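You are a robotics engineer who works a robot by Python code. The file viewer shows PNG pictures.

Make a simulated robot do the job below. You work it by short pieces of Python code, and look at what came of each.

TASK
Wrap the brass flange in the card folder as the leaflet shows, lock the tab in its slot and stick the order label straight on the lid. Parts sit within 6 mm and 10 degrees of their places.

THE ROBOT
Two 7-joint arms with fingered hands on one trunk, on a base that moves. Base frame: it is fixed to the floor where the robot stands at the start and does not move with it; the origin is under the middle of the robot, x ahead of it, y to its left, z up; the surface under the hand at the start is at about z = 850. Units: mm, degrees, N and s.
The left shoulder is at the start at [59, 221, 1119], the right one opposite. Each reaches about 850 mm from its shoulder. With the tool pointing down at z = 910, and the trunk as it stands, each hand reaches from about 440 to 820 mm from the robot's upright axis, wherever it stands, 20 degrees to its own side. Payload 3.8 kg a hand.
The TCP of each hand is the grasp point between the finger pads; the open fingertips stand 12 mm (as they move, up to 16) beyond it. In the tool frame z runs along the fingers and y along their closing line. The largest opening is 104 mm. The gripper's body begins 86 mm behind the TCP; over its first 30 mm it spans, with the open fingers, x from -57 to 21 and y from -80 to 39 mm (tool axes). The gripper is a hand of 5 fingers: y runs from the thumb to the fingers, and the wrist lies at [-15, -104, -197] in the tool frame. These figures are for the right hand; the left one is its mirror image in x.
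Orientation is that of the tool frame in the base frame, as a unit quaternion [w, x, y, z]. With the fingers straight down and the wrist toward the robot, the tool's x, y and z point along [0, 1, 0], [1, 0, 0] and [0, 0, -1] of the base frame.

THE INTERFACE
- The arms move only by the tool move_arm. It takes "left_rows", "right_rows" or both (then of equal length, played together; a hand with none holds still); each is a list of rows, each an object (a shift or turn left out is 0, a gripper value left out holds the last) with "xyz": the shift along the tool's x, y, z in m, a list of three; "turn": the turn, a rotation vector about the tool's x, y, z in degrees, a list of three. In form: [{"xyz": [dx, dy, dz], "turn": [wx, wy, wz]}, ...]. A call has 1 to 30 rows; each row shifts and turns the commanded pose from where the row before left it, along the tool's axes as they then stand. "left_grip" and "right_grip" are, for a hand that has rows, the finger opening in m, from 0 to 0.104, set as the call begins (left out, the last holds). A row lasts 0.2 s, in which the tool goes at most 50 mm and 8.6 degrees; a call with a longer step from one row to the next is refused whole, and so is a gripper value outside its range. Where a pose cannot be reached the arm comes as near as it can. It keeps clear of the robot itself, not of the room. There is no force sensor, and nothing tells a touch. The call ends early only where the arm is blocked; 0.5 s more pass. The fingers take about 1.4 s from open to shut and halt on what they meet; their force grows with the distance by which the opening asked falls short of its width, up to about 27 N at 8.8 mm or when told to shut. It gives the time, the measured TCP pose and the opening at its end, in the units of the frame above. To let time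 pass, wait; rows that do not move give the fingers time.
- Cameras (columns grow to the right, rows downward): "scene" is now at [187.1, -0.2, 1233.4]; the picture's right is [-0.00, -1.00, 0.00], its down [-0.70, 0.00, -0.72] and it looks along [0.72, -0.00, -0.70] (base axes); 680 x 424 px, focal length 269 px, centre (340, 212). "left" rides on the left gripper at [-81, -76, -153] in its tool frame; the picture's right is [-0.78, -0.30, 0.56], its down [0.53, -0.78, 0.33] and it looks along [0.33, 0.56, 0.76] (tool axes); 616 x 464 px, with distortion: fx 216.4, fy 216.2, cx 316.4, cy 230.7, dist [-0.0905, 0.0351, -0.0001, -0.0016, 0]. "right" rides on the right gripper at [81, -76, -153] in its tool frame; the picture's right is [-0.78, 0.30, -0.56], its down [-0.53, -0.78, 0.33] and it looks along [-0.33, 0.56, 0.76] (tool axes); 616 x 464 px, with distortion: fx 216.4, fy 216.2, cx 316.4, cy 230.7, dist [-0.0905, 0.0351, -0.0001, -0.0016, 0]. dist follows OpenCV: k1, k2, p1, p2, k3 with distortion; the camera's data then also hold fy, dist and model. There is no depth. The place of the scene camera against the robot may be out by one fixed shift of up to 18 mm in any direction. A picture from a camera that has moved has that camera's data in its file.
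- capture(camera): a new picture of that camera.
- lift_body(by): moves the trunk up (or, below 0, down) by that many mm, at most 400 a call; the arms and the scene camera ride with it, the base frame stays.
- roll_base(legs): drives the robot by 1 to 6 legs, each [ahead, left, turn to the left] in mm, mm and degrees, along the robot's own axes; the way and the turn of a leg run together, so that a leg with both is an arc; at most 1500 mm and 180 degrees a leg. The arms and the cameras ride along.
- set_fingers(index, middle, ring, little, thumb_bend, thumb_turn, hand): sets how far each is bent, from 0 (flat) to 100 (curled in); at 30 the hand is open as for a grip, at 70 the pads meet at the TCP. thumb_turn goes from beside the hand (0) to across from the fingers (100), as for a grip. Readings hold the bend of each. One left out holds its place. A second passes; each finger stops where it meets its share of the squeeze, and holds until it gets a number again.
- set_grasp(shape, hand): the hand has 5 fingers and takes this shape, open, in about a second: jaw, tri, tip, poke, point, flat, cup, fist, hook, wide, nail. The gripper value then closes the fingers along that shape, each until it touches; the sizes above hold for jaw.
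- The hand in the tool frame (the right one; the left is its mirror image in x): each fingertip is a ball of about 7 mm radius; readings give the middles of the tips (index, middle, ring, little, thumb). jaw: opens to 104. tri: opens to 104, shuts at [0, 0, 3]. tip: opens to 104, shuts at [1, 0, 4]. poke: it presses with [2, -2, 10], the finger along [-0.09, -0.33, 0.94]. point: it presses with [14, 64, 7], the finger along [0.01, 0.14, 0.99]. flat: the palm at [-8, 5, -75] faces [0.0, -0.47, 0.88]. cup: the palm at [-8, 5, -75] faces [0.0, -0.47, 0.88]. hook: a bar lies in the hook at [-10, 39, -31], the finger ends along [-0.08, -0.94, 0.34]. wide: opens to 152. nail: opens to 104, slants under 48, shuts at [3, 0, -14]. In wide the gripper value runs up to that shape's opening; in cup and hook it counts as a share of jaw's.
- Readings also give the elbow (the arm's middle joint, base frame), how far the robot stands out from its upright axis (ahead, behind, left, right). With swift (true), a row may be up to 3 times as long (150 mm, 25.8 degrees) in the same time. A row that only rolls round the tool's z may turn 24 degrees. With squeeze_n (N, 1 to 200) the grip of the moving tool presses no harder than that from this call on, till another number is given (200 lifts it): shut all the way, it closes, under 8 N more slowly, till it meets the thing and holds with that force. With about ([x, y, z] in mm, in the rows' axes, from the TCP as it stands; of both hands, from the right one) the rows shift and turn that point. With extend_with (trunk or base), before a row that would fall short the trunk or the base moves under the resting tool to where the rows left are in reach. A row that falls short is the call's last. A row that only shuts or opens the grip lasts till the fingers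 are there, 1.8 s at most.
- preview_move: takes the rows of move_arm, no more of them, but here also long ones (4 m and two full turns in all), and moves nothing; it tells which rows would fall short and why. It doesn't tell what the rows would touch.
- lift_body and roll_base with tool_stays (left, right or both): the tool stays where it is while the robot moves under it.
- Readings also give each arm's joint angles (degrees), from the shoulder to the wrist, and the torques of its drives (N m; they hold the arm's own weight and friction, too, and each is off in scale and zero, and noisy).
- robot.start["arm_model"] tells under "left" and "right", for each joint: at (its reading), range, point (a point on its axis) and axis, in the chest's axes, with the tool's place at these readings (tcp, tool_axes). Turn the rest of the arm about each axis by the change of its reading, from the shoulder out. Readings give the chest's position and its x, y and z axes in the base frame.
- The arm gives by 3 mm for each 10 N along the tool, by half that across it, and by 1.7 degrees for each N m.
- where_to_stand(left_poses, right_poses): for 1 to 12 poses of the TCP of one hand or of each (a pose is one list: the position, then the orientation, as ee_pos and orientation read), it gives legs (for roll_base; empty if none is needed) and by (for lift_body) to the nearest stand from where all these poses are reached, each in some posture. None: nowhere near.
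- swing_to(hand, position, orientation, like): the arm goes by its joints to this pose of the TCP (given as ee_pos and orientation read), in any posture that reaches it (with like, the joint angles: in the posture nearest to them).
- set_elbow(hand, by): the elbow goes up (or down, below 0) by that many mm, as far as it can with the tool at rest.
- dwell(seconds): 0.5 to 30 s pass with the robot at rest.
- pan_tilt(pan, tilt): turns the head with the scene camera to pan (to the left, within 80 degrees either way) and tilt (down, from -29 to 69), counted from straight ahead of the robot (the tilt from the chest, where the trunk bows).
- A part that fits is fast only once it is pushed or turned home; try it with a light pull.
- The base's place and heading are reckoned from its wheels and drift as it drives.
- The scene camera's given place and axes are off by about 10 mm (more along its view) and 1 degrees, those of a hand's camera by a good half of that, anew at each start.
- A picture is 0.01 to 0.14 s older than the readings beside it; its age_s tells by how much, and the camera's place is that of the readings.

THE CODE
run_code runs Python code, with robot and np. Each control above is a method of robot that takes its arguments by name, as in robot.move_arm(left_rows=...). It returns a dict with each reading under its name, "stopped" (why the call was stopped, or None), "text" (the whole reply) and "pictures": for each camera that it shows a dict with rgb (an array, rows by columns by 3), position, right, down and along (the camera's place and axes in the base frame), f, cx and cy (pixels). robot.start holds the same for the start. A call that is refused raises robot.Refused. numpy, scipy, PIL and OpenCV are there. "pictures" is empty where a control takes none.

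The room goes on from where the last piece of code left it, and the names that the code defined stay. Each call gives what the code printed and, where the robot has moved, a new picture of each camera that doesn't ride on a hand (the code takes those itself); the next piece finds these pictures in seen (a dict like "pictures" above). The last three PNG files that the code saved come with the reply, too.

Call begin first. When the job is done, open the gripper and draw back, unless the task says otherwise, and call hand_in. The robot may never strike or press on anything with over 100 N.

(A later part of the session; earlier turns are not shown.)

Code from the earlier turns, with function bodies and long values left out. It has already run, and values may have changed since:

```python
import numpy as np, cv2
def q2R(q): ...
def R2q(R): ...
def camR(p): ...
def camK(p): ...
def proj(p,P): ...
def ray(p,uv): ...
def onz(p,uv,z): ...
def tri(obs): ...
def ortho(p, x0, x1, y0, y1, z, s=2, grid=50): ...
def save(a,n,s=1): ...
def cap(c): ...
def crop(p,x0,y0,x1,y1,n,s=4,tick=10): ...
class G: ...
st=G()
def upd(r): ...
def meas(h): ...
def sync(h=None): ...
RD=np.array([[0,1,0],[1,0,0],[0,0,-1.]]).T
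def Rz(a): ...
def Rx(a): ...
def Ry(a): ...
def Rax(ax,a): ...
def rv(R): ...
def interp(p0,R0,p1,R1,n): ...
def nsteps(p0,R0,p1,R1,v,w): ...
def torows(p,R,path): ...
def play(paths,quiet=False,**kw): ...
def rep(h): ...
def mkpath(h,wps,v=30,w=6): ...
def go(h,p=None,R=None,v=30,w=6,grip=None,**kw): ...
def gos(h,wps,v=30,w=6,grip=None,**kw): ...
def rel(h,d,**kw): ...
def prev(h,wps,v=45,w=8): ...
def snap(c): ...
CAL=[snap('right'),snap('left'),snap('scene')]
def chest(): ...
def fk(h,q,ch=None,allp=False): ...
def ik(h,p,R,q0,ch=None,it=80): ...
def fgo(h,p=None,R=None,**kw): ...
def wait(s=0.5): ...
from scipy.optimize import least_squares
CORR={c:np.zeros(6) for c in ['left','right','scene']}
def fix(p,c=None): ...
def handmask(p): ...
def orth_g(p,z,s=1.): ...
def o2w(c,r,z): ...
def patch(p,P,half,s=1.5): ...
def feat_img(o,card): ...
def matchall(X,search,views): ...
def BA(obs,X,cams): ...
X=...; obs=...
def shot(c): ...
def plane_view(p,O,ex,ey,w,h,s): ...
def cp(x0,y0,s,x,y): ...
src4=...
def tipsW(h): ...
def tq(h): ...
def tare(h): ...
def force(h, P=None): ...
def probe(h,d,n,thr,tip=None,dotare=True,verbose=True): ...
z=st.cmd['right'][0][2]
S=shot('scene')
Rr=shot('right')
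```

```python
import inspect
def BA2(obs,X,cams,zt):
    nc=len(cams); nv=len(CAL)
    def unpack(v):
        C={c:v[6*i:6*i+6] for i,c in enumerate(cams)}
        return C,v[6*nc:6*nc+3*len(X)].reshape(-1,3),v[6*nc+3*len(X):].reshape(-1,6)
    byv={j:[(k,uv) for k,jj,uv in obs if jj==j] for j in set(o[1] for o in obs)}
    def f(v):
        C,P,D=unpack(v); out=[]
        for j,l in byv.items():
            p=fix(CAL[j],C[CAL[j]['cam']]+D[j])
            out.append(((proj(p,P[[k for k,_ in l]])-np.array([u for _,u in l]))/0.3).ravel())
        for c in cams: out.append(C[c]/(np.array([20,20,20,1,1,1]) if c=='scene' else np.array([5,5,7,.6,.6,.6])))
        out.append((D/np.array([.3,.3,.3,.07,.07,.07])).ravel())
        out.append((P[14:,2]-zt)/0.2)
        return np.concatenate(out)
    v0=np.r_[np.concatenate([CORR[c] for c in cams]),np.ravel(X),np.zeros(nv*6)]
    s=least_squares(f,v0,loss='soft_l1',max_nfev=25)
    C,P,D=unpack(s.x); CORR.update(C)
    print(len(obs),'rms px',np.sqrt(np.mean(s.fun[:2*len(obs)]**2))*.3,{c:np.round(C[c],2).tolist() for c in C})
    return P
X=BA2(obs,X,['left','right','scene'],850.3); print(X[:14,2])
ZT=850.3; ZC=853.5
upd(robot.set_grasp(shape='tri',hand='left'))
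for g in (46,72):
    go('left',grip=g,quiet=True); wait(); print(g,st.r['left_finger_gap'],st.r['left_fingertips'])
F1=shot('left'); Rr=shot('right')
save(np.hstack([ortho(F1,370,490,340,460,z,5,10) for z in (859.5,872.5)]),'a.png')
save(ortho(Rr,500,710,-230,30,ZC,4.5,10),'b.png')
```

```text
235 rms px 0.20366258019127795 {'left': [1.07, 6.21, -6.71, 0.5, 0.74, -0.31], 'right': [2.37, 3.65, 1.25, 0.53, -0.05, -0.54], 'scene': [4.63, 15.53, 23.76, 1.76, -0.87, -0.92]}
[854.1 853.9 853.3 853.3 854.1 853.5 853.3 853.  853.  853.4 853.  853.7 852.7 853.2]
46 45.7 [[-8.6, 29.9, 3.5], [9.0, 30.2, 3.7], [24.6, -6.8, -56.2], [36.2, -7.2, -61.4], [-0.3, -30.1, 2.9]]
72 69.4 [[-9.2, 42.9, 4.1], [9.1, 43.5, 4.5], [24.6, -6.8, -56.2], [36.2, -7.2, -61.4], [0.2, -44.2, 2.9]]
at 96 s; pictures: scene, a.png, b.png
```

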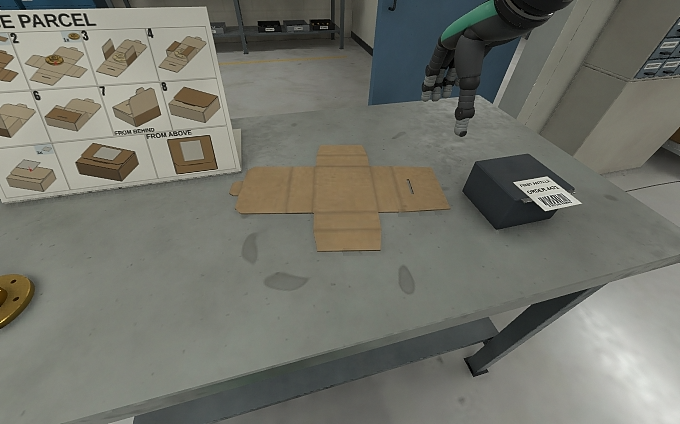

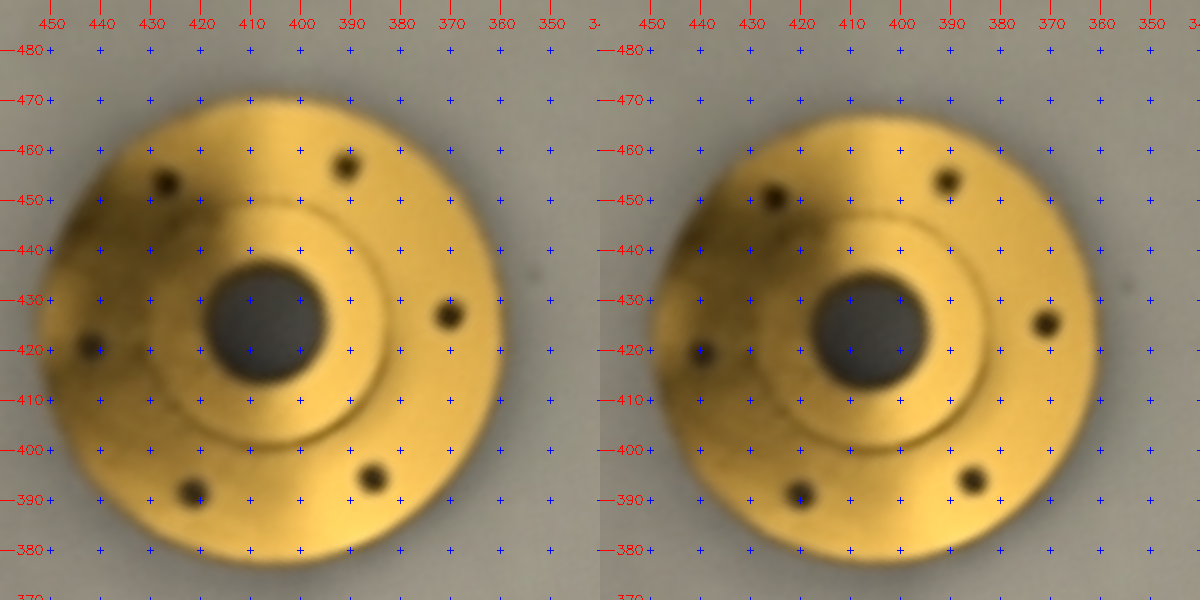

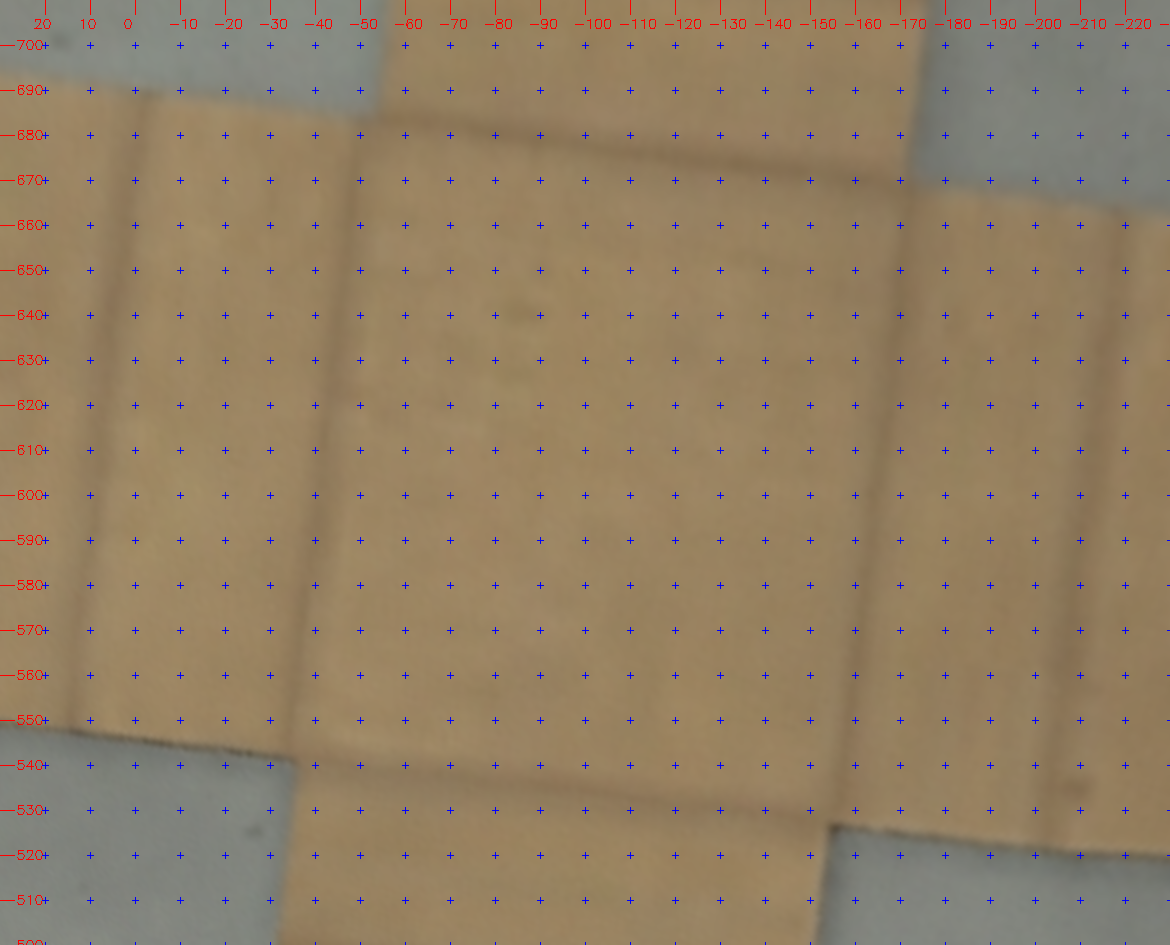

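```python
FC=np.array([605.5,-103.]); FA=-6.7
go('right',[500,-330,1060],RD)
def settle(h,p,R=None,tol=1.0,n=3):
    # closed-loop correction of the measured place
    p=np.array(p,float)
    for i in range(n):
        e=p-meas(h)[0]
        if np.linalg.norm(e)<tol: break
        rel(h,e*0.8,quiet=True)
    print(h,'settled',meas(h)[0])
Rp=Rz(15)@RD
print(prev('left',[([424,406,930],Rp),([424,406,872],Rp),([424,406,960],Rp),([500,100,960],Rz(-10)@RD),([605,-103,930],Rz(-26.7)@RD),([605,-103,875],Rz(-26.7)@RD)]))
sync('left')
gos('left',[([424,406,940],Rp)])
go('left',[424,406,890],v=15); settle('left',[424,406,890])
rel('left',[0,0,-12],v=6)
probe('left',[0,0,-1.5],8,2)
L=shot('left'); save(L['rgb'],'a.png',2)
```

```text
right at [ 498.5 -329.5 1059.5] err [-1.5  0.5 -0.5] rot [-0.  -0.2 -0. ] gap 90.8 j [ 98  80 -64 116  79 -81  35]
every row is in reach
left fingertips at the last pose, as now bent (base frame): [[638.0, -131.0, 870.0], [646.0, -115.0, 870.0], [609.0, -78.0, 929.0], [613.0, -68.0, 936.0], [564.0, -84.0, 871.0]]
left at [424.3 406.  938.3] err [ 0.3  0.  -1.7] rot [-0.1 -0.2 -0.1] gap 69.5 j [ 72 107 -63 131  68 -58  50]
left at [424.6 405.2 889.5] err [ 0.6 -0.8 -0.5] rot [ 0.1 -0.1 -0.2] gap 69.5 j [ 67 106 -68 131  60 -52  55]
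left settled [423.8 405.7 890.9]
left at [422.8 405.4 876.8] err [ 1.  -0.4 -1.6] rot [-0.  -0.  -0.3] gap 69.5 j [ 66 105 -70 130  57 -50  57]
cmd [421.8 405.8 876.9] e [ 1.9 -0.1 -0.5] tip [872.3 871.9 932.6 937.8 873.5] F [-1.3  0.4  1. ]
cmd [421.8 405.8 875.4] e [ 2.9  0.  -1.7] tip [869.6 869.2 929.9 935.1 870.8] F [-1.2  0.5  1.1]
cmd [421.8 405.8 873.9] e [ 1.2 -0.2 -1.5] tip [868.4 868.  928.6 933.8 869.4] F [-0.6  0.6  0.2]
cmd [421.8 405.8 872.4] e [ 1.7  0.  -0.4] tip [868.  867.6 928.2 933.4 869. ] F [-1.5  0.4  2.6]
at 104 s; pictures: scene, a.png
```

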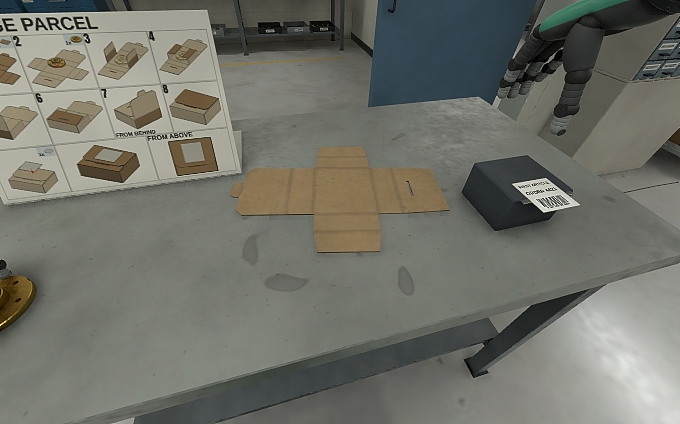

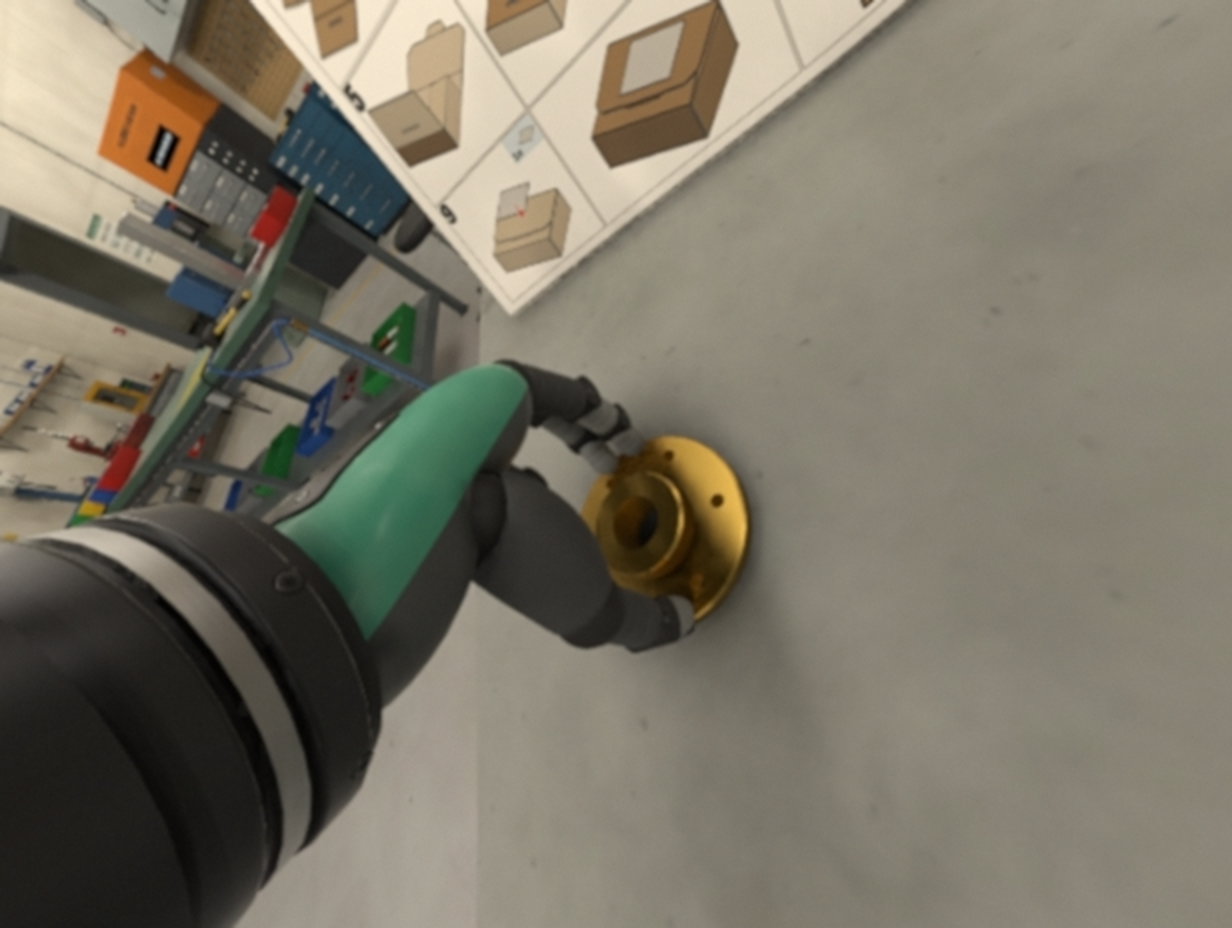

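```python
rel('left',[0,0,0.8],quiet=True)
go('left',grip=30); print(st.r['left_fingertips'])
tare('left')
rel('left',[0,0,15],v=4); print(force('left'),st.r['left_fingertips'])
L1=shot('left'); wait(2); L2=shot('left'); print(st.r['left_finger_gap'],st.r['left_fingertips'])
save(np.hstack([crop(L1,250,190,400,340,None,5),crop(L2,250,190,400,340,None,5)]),'a.png')
```

```text
left at [422.6 405.7 871.9] err [ 0.8 -0.1 -1.3] rot [-0.1  0.1 -0.2] gap 36.9 j [ 66 105 -70 130  56 -50  57]
[[-8.9, 26.8, 4.5], [8.9, 28.4, 3.7], [25.3, -7.0, -60.1], [35.8, -7.2, -66.1], [0.4, -26.6, 3.2]]
left at [424.1 407.1 886.7] err [ 2.3  1.3 -1.5] rot [ 0.  -0.2 -0.4] gap 36.4 j [ 66 106 -68 131  59 -51  55]
[-0.5 -0.8 -5.6] [[-9.5, 27.0, 4.0], [8.9, 28.4, 3.7], [24.8, -4.4, -65.0], [37.3, -4.7, -70.4], [0.4, -26.6, 3.2]]
36.5 [[-9.3, 26.6, 4.3], [8.9, 28.4, 3.7], [24.8, -4.4, -65.0], [37.3, -4.7, -70.4], [0.4, -26.6, 3.2]]
at 109 s; pictures: scene, a.png
```

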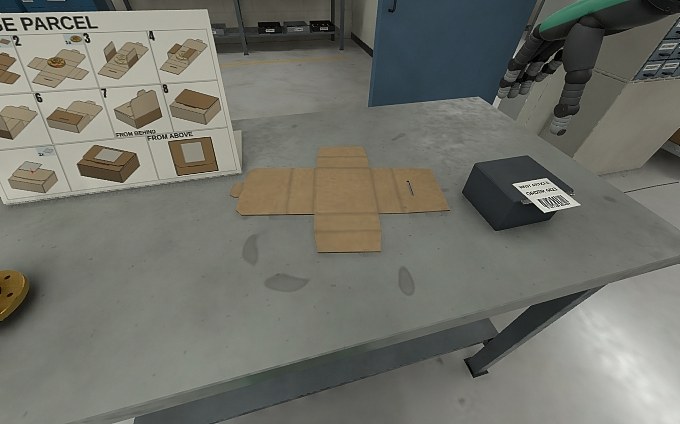

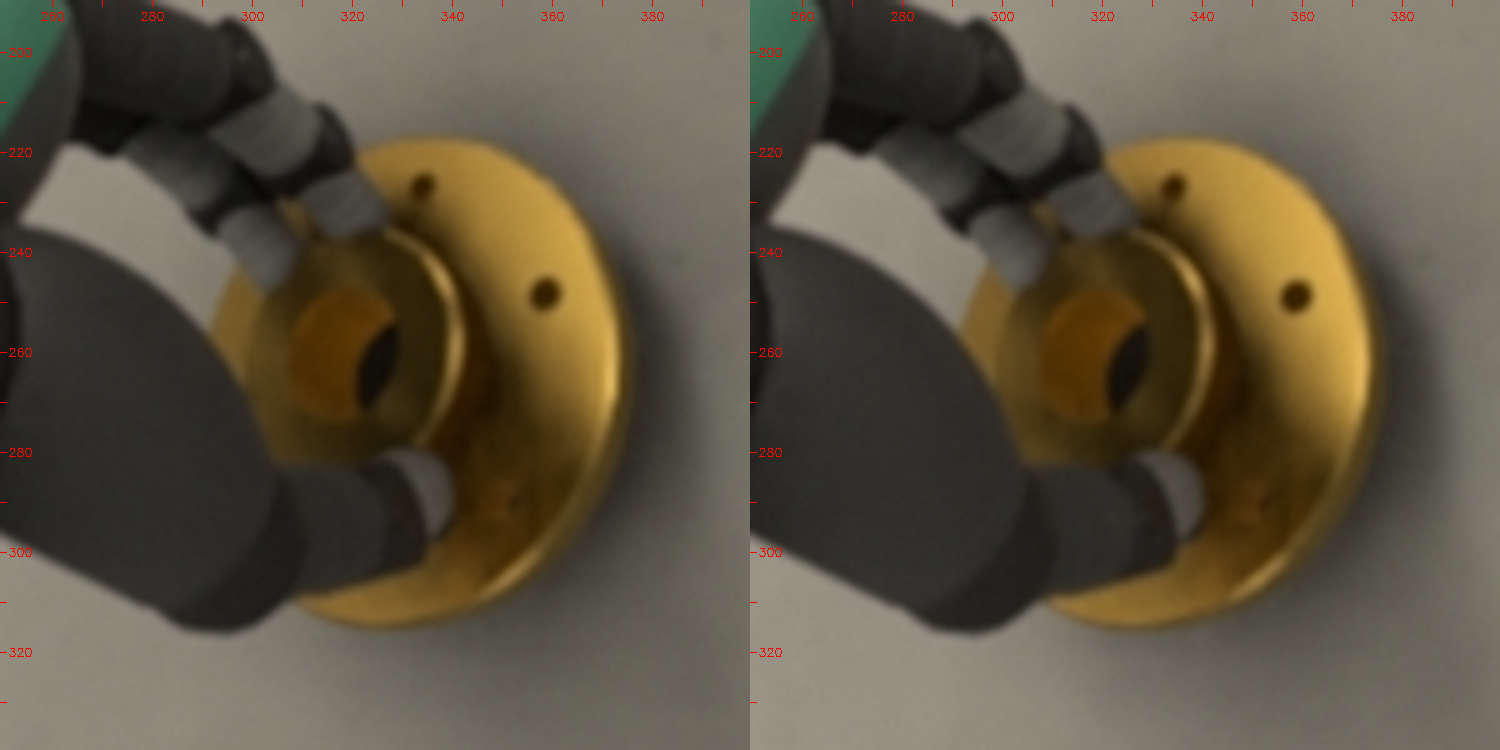

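```python
Rq=Rz(-26.7)@RD
gos('left',[([424,406,905],Rp),([490,120,905],Rz(-10)@RD),([604,-103,905],Rq)],v=18,w=3)
go('left',[604,-103,885],v=6)
wait()
L=shot('left'); S=shot('scene'); zf=meas('left')[0][2]-872
print(zf)
def drawpts(im,pts,x1,y1,s,col=(0,255,0)):
    for p in pts: cv2.drawMarker(im,(int(round((y1-p[1])*s)),int(round((x1-p[0])*s))),col,0,12,1)
    return im
def circ(im,c,r,x1,y1,s,col=(0,255,0)):
    cv2.circle(im,(int(round((y1-c[1])*s)),int(round((x1-c[0])*s))),int(r*s),col,1); return im
save(np.hstack([circ(ortho(p,530,680,-180,-30,860.5+zf,5,10),FC,46,680,-30,5) for p in (L,S)]),'a.png')
```

```text
left at [ 602.9 -102.3  903.7] err [-1.1  0.7 -1.3] rot [ 0.   0.  -0.1] gap 30.7 j [ 84   8 -71  75  48 -71  38]
left at [ 604.4 -103.8  883.7] err [ 0.4 -0.8 -1.3] rot [-0.1  0.1 -0.1] gap 30.7 j [ 83   8 -73  74  48 -69  38]
12.0
at 118 s; pictures: scene, a.png
```

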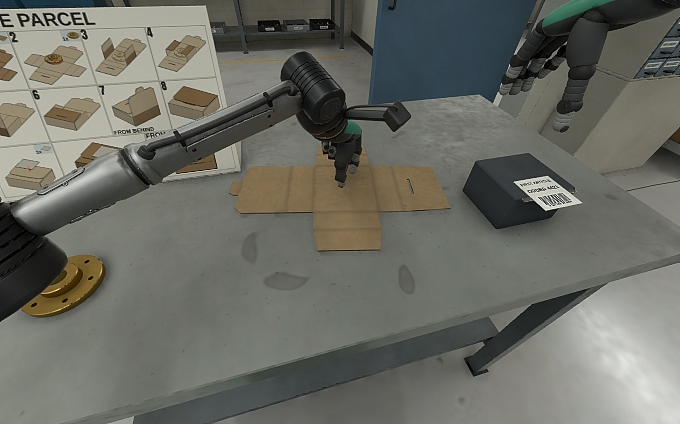

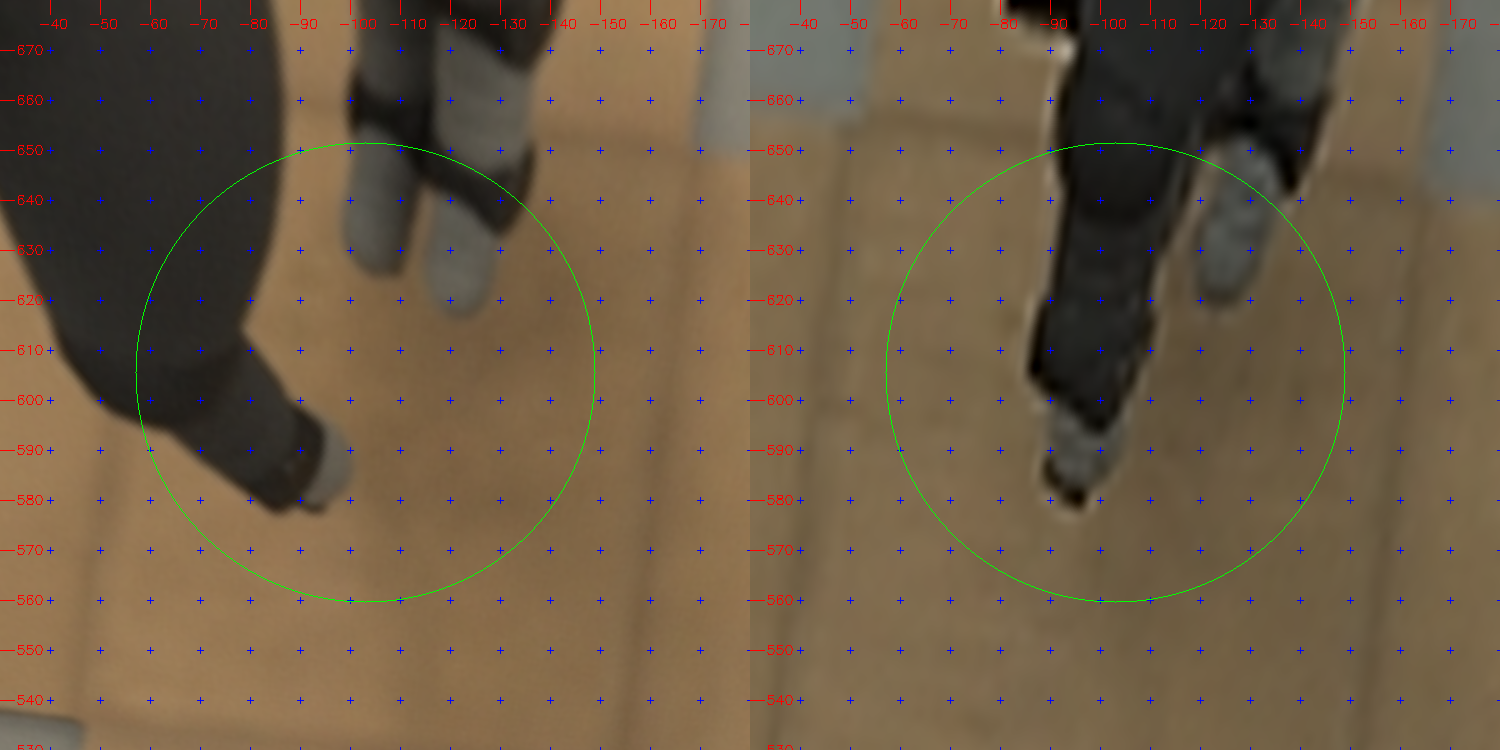

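```python
gos('left',[([580,-60,960],Rq),([480,390,1000],RD)],grip=72)
upd(robot.pan_tilt(pan=10,tilt=36))
wait()
L=shot('left'); S=shot('scene')
save(np.hstack([ortho(p,370,530,240,400,860.5,4.5,10) for p in (L,S)]),'a.png')
```

```text
left at [481.1 391.  998.3] err [ 1.1  1.  -1.7] rot [-0.2  0.  -0. ] gap 70.4 j [ 70  94 -48 117  81 -66  27]
at 124 s; pictures: scene, a.png
```

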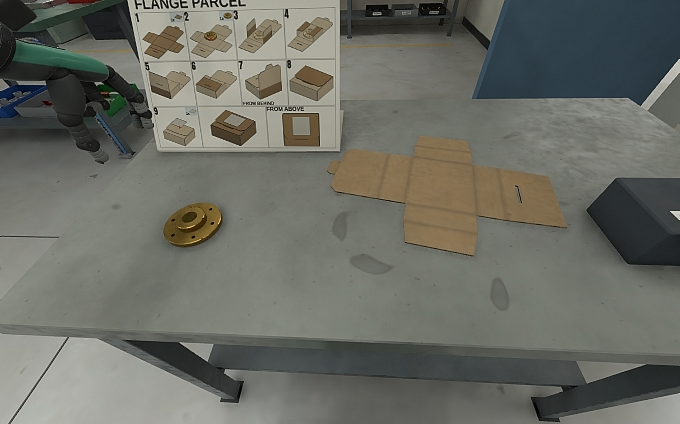

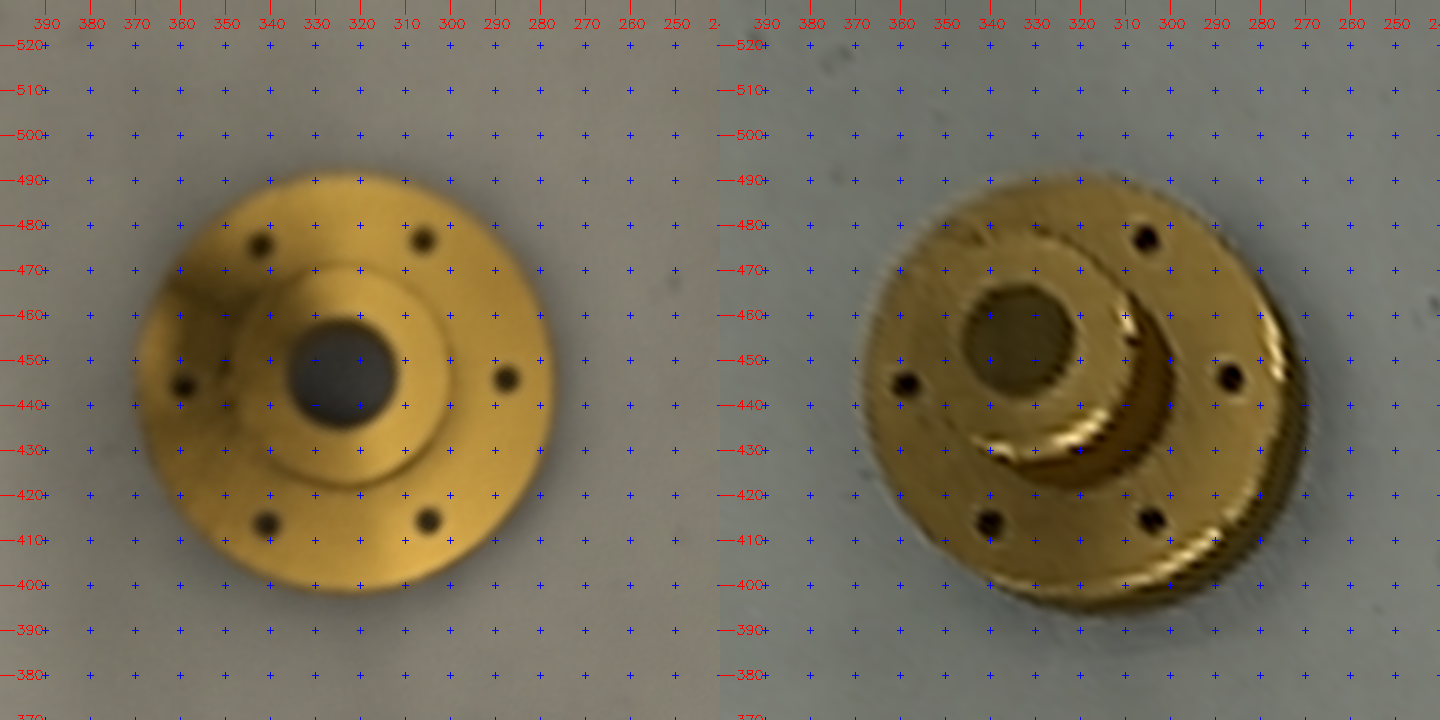

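```python
def track(p1,p2,uv,h=7,s=6):
    g1=p1['rgb'].mean(2).astype(np.float32); g2=p2['rgb'].mean(2).astype(np.float32)
    u,v=map(int,uv); T=g1[v-h:v+h+1,u-h:u+h+1]; I=g2[v-h-s:v+h+s+1,u-h-s:u+h+s+1]
    res=cv2.matchTemplate(I,T,cv2.TM_CCOEFF_NORMED); _,mx,_,(c,r)=cv2.minMaxLoc(res)
    if c in(0,2*s) or r in(0,2*s): return None
    dc=.5*(res[r,c-1]-res[r,c+1])/(res[r,c-1]-2*res[r,c]+res[r,c+1]); dr=.5*(res[r-1,c]-res[r+1,c])/(res[r-1,c]-2*res[r,c]+res[r+1,c])
    return round(float(c+dc-s),2),round(float(r+dr-s),2),round(mx,2)
Rp=Rz(10)@RD
go('left',[445,323,890],Rp); settle('left',[445,323,890])
rel('left',[0,0,-14],v=6)
probe('left',[0,0,-1.5],8,2)
go('left',grip=0); print(st.r['left_fingertips'])
L0=shot('left'); tare('left')
rel('left',[0,0,7],v=3); print(force('left'),st.r['left_fingertips'])
L1=shot('left'); wait(2); L2=shot('left'); print(force('left'),st.r['left_finger_gap'],st.r['left_fingertips'])
rel('left',[0,0,-6],v=3)
uv=proj(L0,[445+36*np.cos(np.radians(-89)),323+36*np.sin(np.radians(-89)),860.5])[0]
print(uv,track(L0,L1,uv),track(L1,L2,uv))
save(np.hstack([crop(L0,250,190,400,340,None,5),crop(L2,250,190,400,340,None,5)]),'a.png')
```

```text
left at [444.7 323.  889.4] err [-0.3  0.  -0.6] rot [0.1 0.1 0.1] gap 70.4 j [ 59  93 -57 134  54 -62  62]
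left settled [444.7 323.  889.4]
left at [443.7 321.9 874.1] err [-1.3 -1.1 -1.9] rot [0.1 0.2 0.1] gap 70.4 j [ 58  92 -58 134  51 -61  63]
cmd [445.  323.  874.5] e [ 0.5  0.3 -0.6] tip [869.7 869.  928.5 935.7 870.4] F [-0.8 -0.4  1.1]
cmd [445. 323. 873.] e [-0.3 -1.4 -1.5] tip [867.3 866.6 926.1 933.3 868. ] F [-1.1 -0.2  3.4]
left at [445.  321.6 871.3] err [ 0.  -1.4 -1.7] rot [0.1 0.1 0.1] gap 48.4 j [ 57  92 -58 133  51 -61  63]
[[-9.1, 29.3, 4.7], [9.2, 32.1, 4.7], [25.2, -6.6, -54.6], [36.1, -8.1, -61.7], [0.8, -31.0, 3.2]]
left at [446.1 322.1 876.8] err [ 1.1 -0.9 -3.2] rot [-0.   0.2 -0. ] gap 34.4 j [ 58  92 -58 133  52 -61  63]
[-0.9 -0.4 -7.6] [[-9.6, 23.8, 4.6], [9.1, 27.9, 3.8], [25.0, -7.0, -61.6], [36.3, -7.4, -67.0], [-1.4, -27.0, 2.6]]
[-0.3 -0.2 -8.2] 34.8 [[-9.6, 23.8, 4.6], [9.1, 27.9, 3.8], [25.8, -4.3, -65.8], [36.8, -4.7, -71.7], [0.1, -26.4, 3.0]]
left at [446.6 323.7 872.7] err [ 1.6  0.7 -1.3] rot [ 0.1  0.2 -0. ] gap 34.5 j [ 57  92 -58 133  51 -61  63]
[356.5 250.5] (-0.4, 3.68, 0.93) (-0.09, 0.16, 1.0)
at 132 s; pictures: scene, a.png
```

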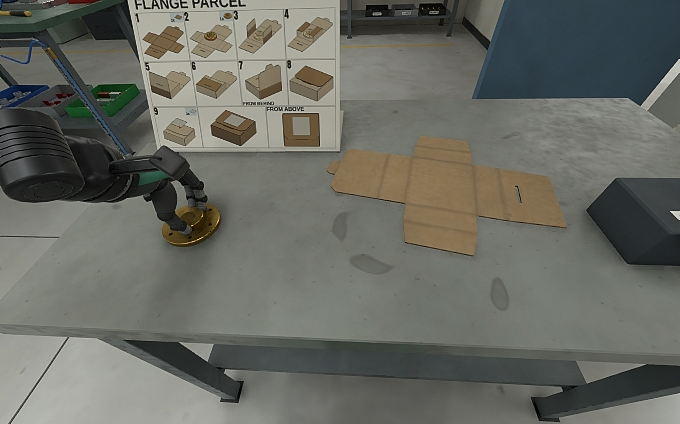

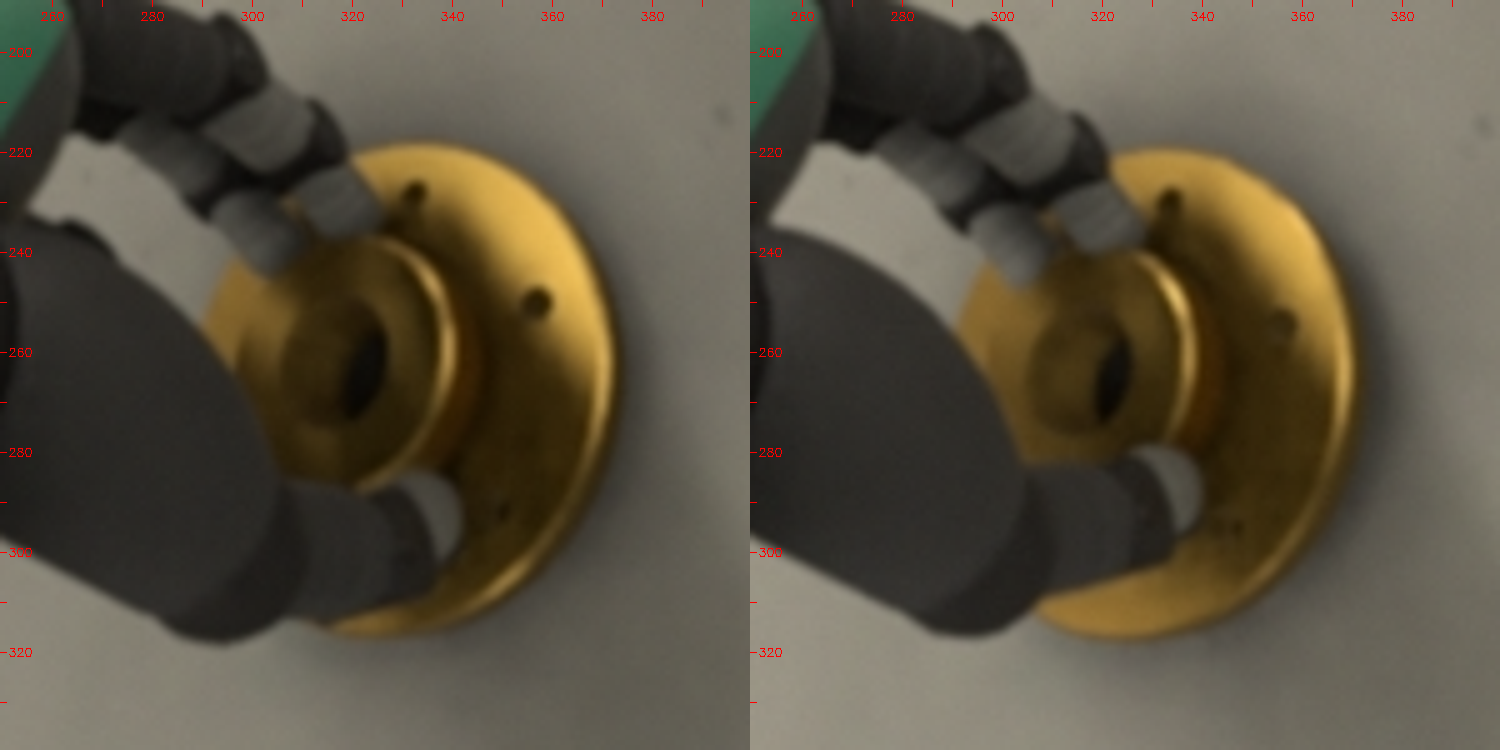

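```python
upd(robot.pan_tilt(pan=-6,tilt=36))
L0=shot('left')
Rm=Rz(-10)@RD
gos('left',[([445,323,880],Rp),([446,315,880],Rp)],v=4,quiet=True)
gos('left',[([460,190,880],Rz(0)@RD)],v=16,w=3); L1=shot('left')
print(st.r['left_finger_gap'],track(L0,L1,(356,254)),track(L0,L1,(334,231)))
if st.r['left_finger_gap']>30:
    gos('left',[([475,60,880],Rm)],v=16,w=3); L2=shot('left')
    print(st.r['left_finger_gap'],track(L0,L2,(356,254)),track(L0,L2,(334,231)))
    rel('left',[0,0,-7],v=3)
save(np.hstack([crop(L0,250,190,400,340,None,5),crop(L2,250,190,400,340,None,5)]),'a.png')
```

```text
left at [461.9 188.6 877.9] err [ 1.9 -1.4 -2.1] rot [-0.2  0.2  0.1] gap 34.7 j [ 66  68 -63 134  45 -78  65]
34.7 None (1.06, -0.96, 0.95)
left at [476.5  60.2 878.6] err [ 1.5  0.2 -1.4] rot [0.1 0.2 0. ] gap 34.5 j [ 71  43 -69 124  40 -86  64]
34.5 None None
left at [475.4  59.6 872.7] err [ 0.4 -0.4 -0.3] rot [0.1 0.2 0. ] gap 34.8 j [ 71  42 -70 124  39 -85  64]
at 141 s; pictures: scene, a.png
```

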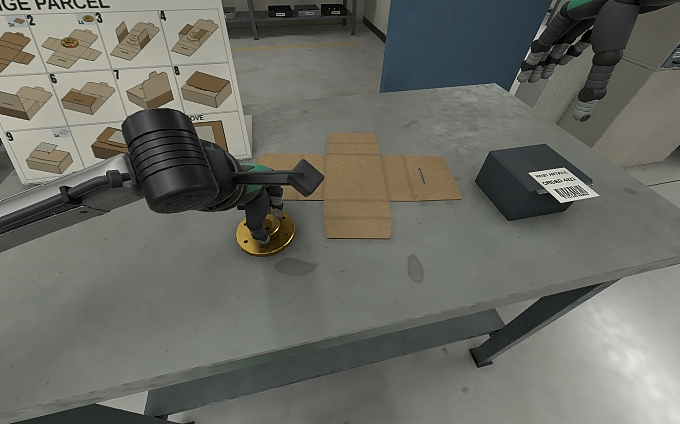

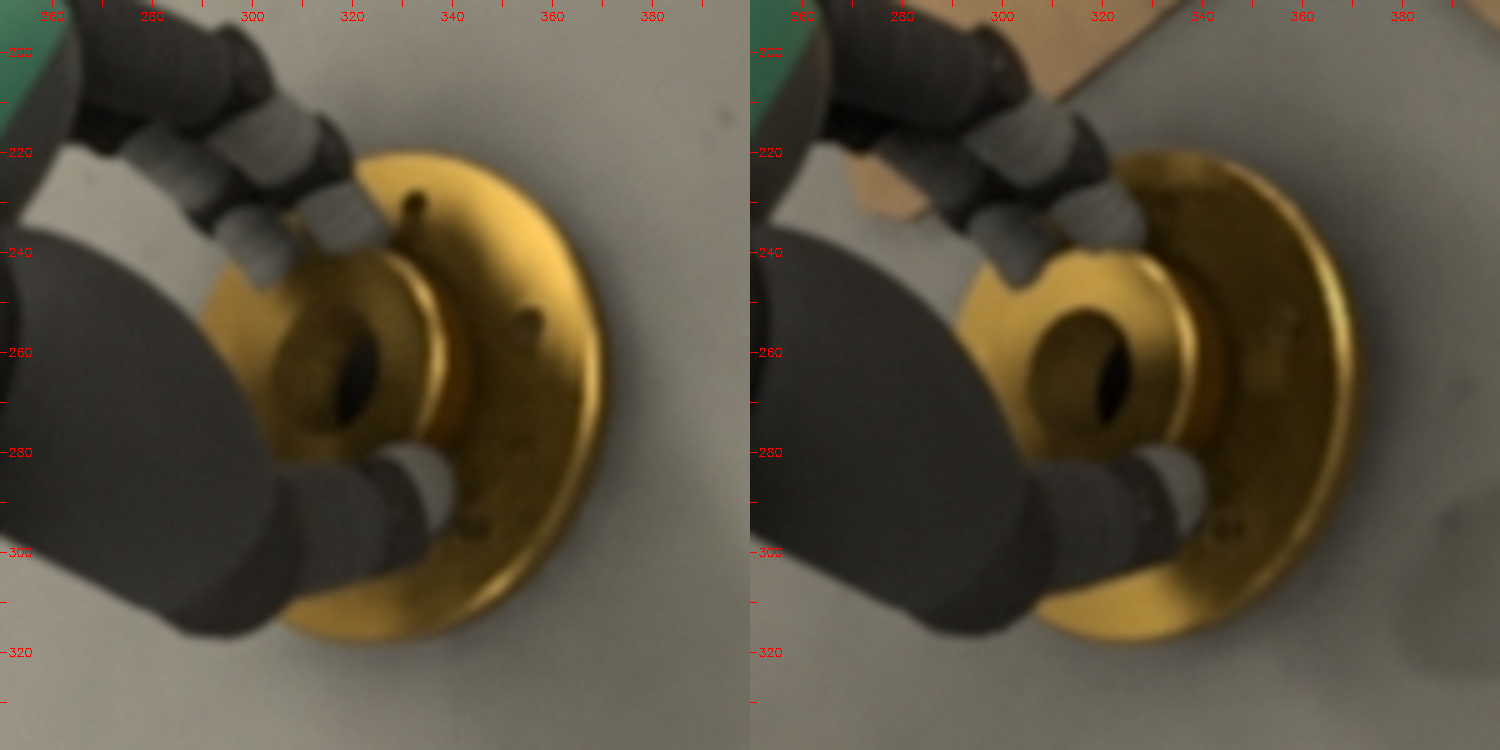

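```python
L=shot('left'); S=shot('scene'); print(meas('left')[0])
save(np.hstack([ortho(p,410,550,-10,130,860.5,5,10) for p in (L,S)]),'a.png')
```

```text
[475.4  59.6 872.7]
at 141 s; pictures: a.png
```

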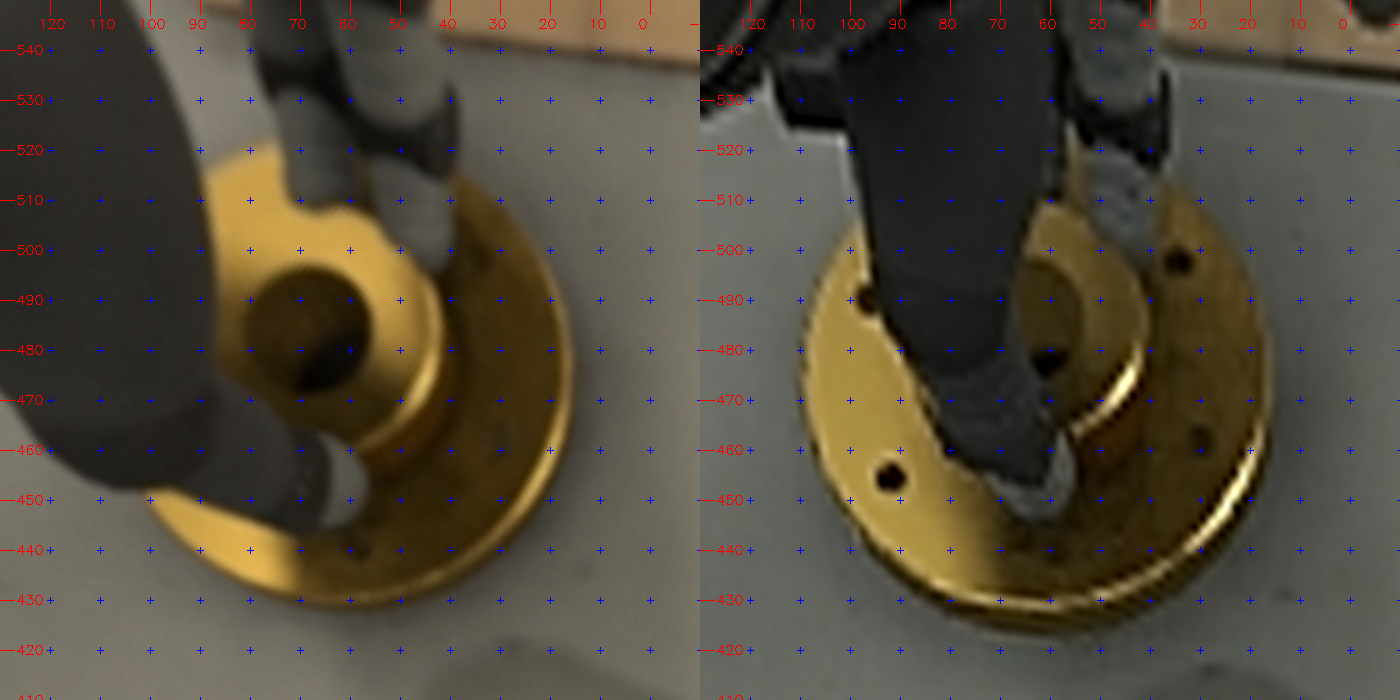

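```python
Rq=Rz(-23.3)@RD
gos('left',[([475,60,886],Rm)],v=4,quiet=True)
gos('left',[([604,-106.3,886],Rq)],v=14,w=3)
go('left',[604,-106.3,880],v=3); settle('left',[604.1,-106.3,879],tol=0.8)
tare('left')
probe('left',[0,0,-1.5],5,5,dotare=False)
L=shot('left'); S=shot('scene')
save(np.hstack([circ(ortho(p,530,680,-180,-30,863.7,5,10),FC,46,680,-30,5) for p in (L,S)]),'a.png')
```

```text
left at [ 604.  -107.   884.6] err [ 0.  -0.7 -1.4] rot [-0.2  0.  -0.1] gap 34.1 j [ 82   6 -72  74  44 -71  42]
left at [ 604.7 -107.5  878.7] err [ 0.7 -1.2 -1.3] rot [-0.2  0.  -0.1] gap 34.1 j [ 81   6 -72  74  44 -71  42]
left settled [ 603.9 -105.9  878.5]
cmd [ 603.5 -105.3  878.7] e [ 0.1 -1.  -1.5] tip [873.7 873.3 942.5 948.8 874. ] F [-0.2 -0.1  1.1]
cmd [ 603.5 -105.3  877.2] e [ 0.2 -1.2 -0.3] tip [873.4 873.  942.3 948.5 873.7] F [-0.5  0.2  2. ]
cmd [ 603.5 -105.3  875.7] e [-0.  -1.   0.9] tip [873.1 872.7 942.  948.2 873.4] F [-0.7 -0.2  5.7]
at 148 s; pictures: scene, a.png
```

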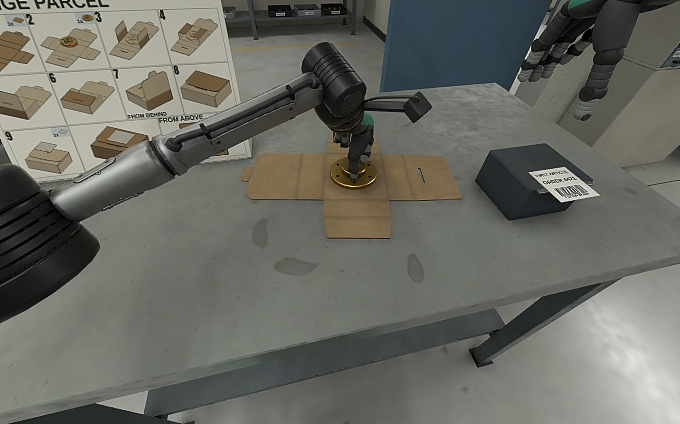

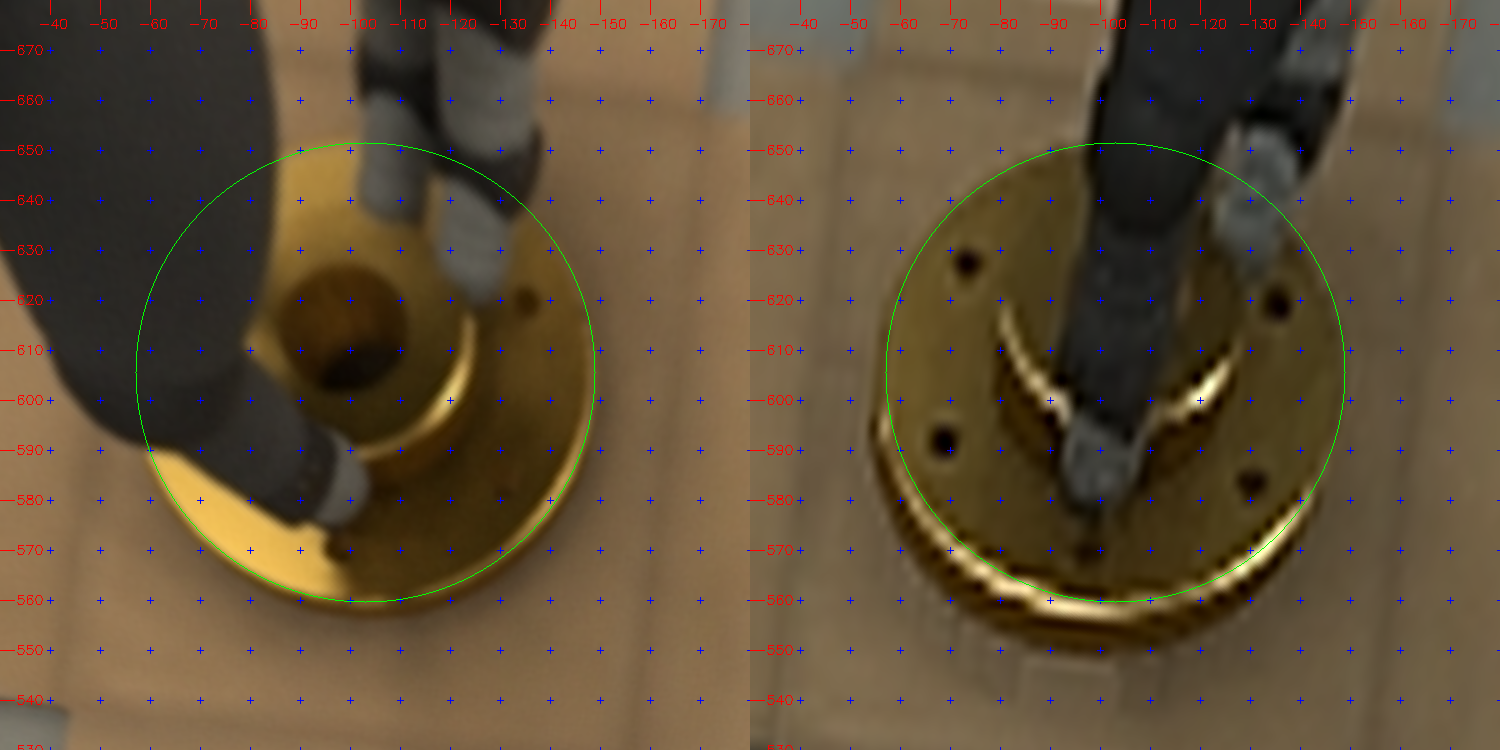

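```python
go('left',grip=70); wait()
rel('left',[0,0,50],v=10)
go('left',[560,30,1020],Rz(-15)@RD); wait()
L=shot('left'); S=shot('scene')
save(np.hstack([circ(ortho(p,520,690,-190,-20,863.7,4,10),FC,46,690,-20,4) for p in (L,S)]),'a.png')
save(ortho(S,420,790,-320,140,ZC,2.8,20),'b.png')
```

```text
left at [ 603.9 -106.1  874.8] err [ 0.4 -0.8 -0.9] rot [-0.3 -0.  -0.1] gap 72.9 j [ 81   6 -72  74  43 -70  42]
left at [ 602.9 -106.8  926.1] err [-0.6 -1.5  0.4] rot [-0.3 -0.  -0.1] gap 70.1 j [ 85   6 -69  74  46 -75  40]
left at [ 562.    28.  1020.5] err [ 2.  -2.   0.5] rot [-0.  -0.2 -0.1] gap 70.1 j [ 88  28 -60 100  55 -91  46]
at 154 s; pictures: scene, a.png, b.png
```

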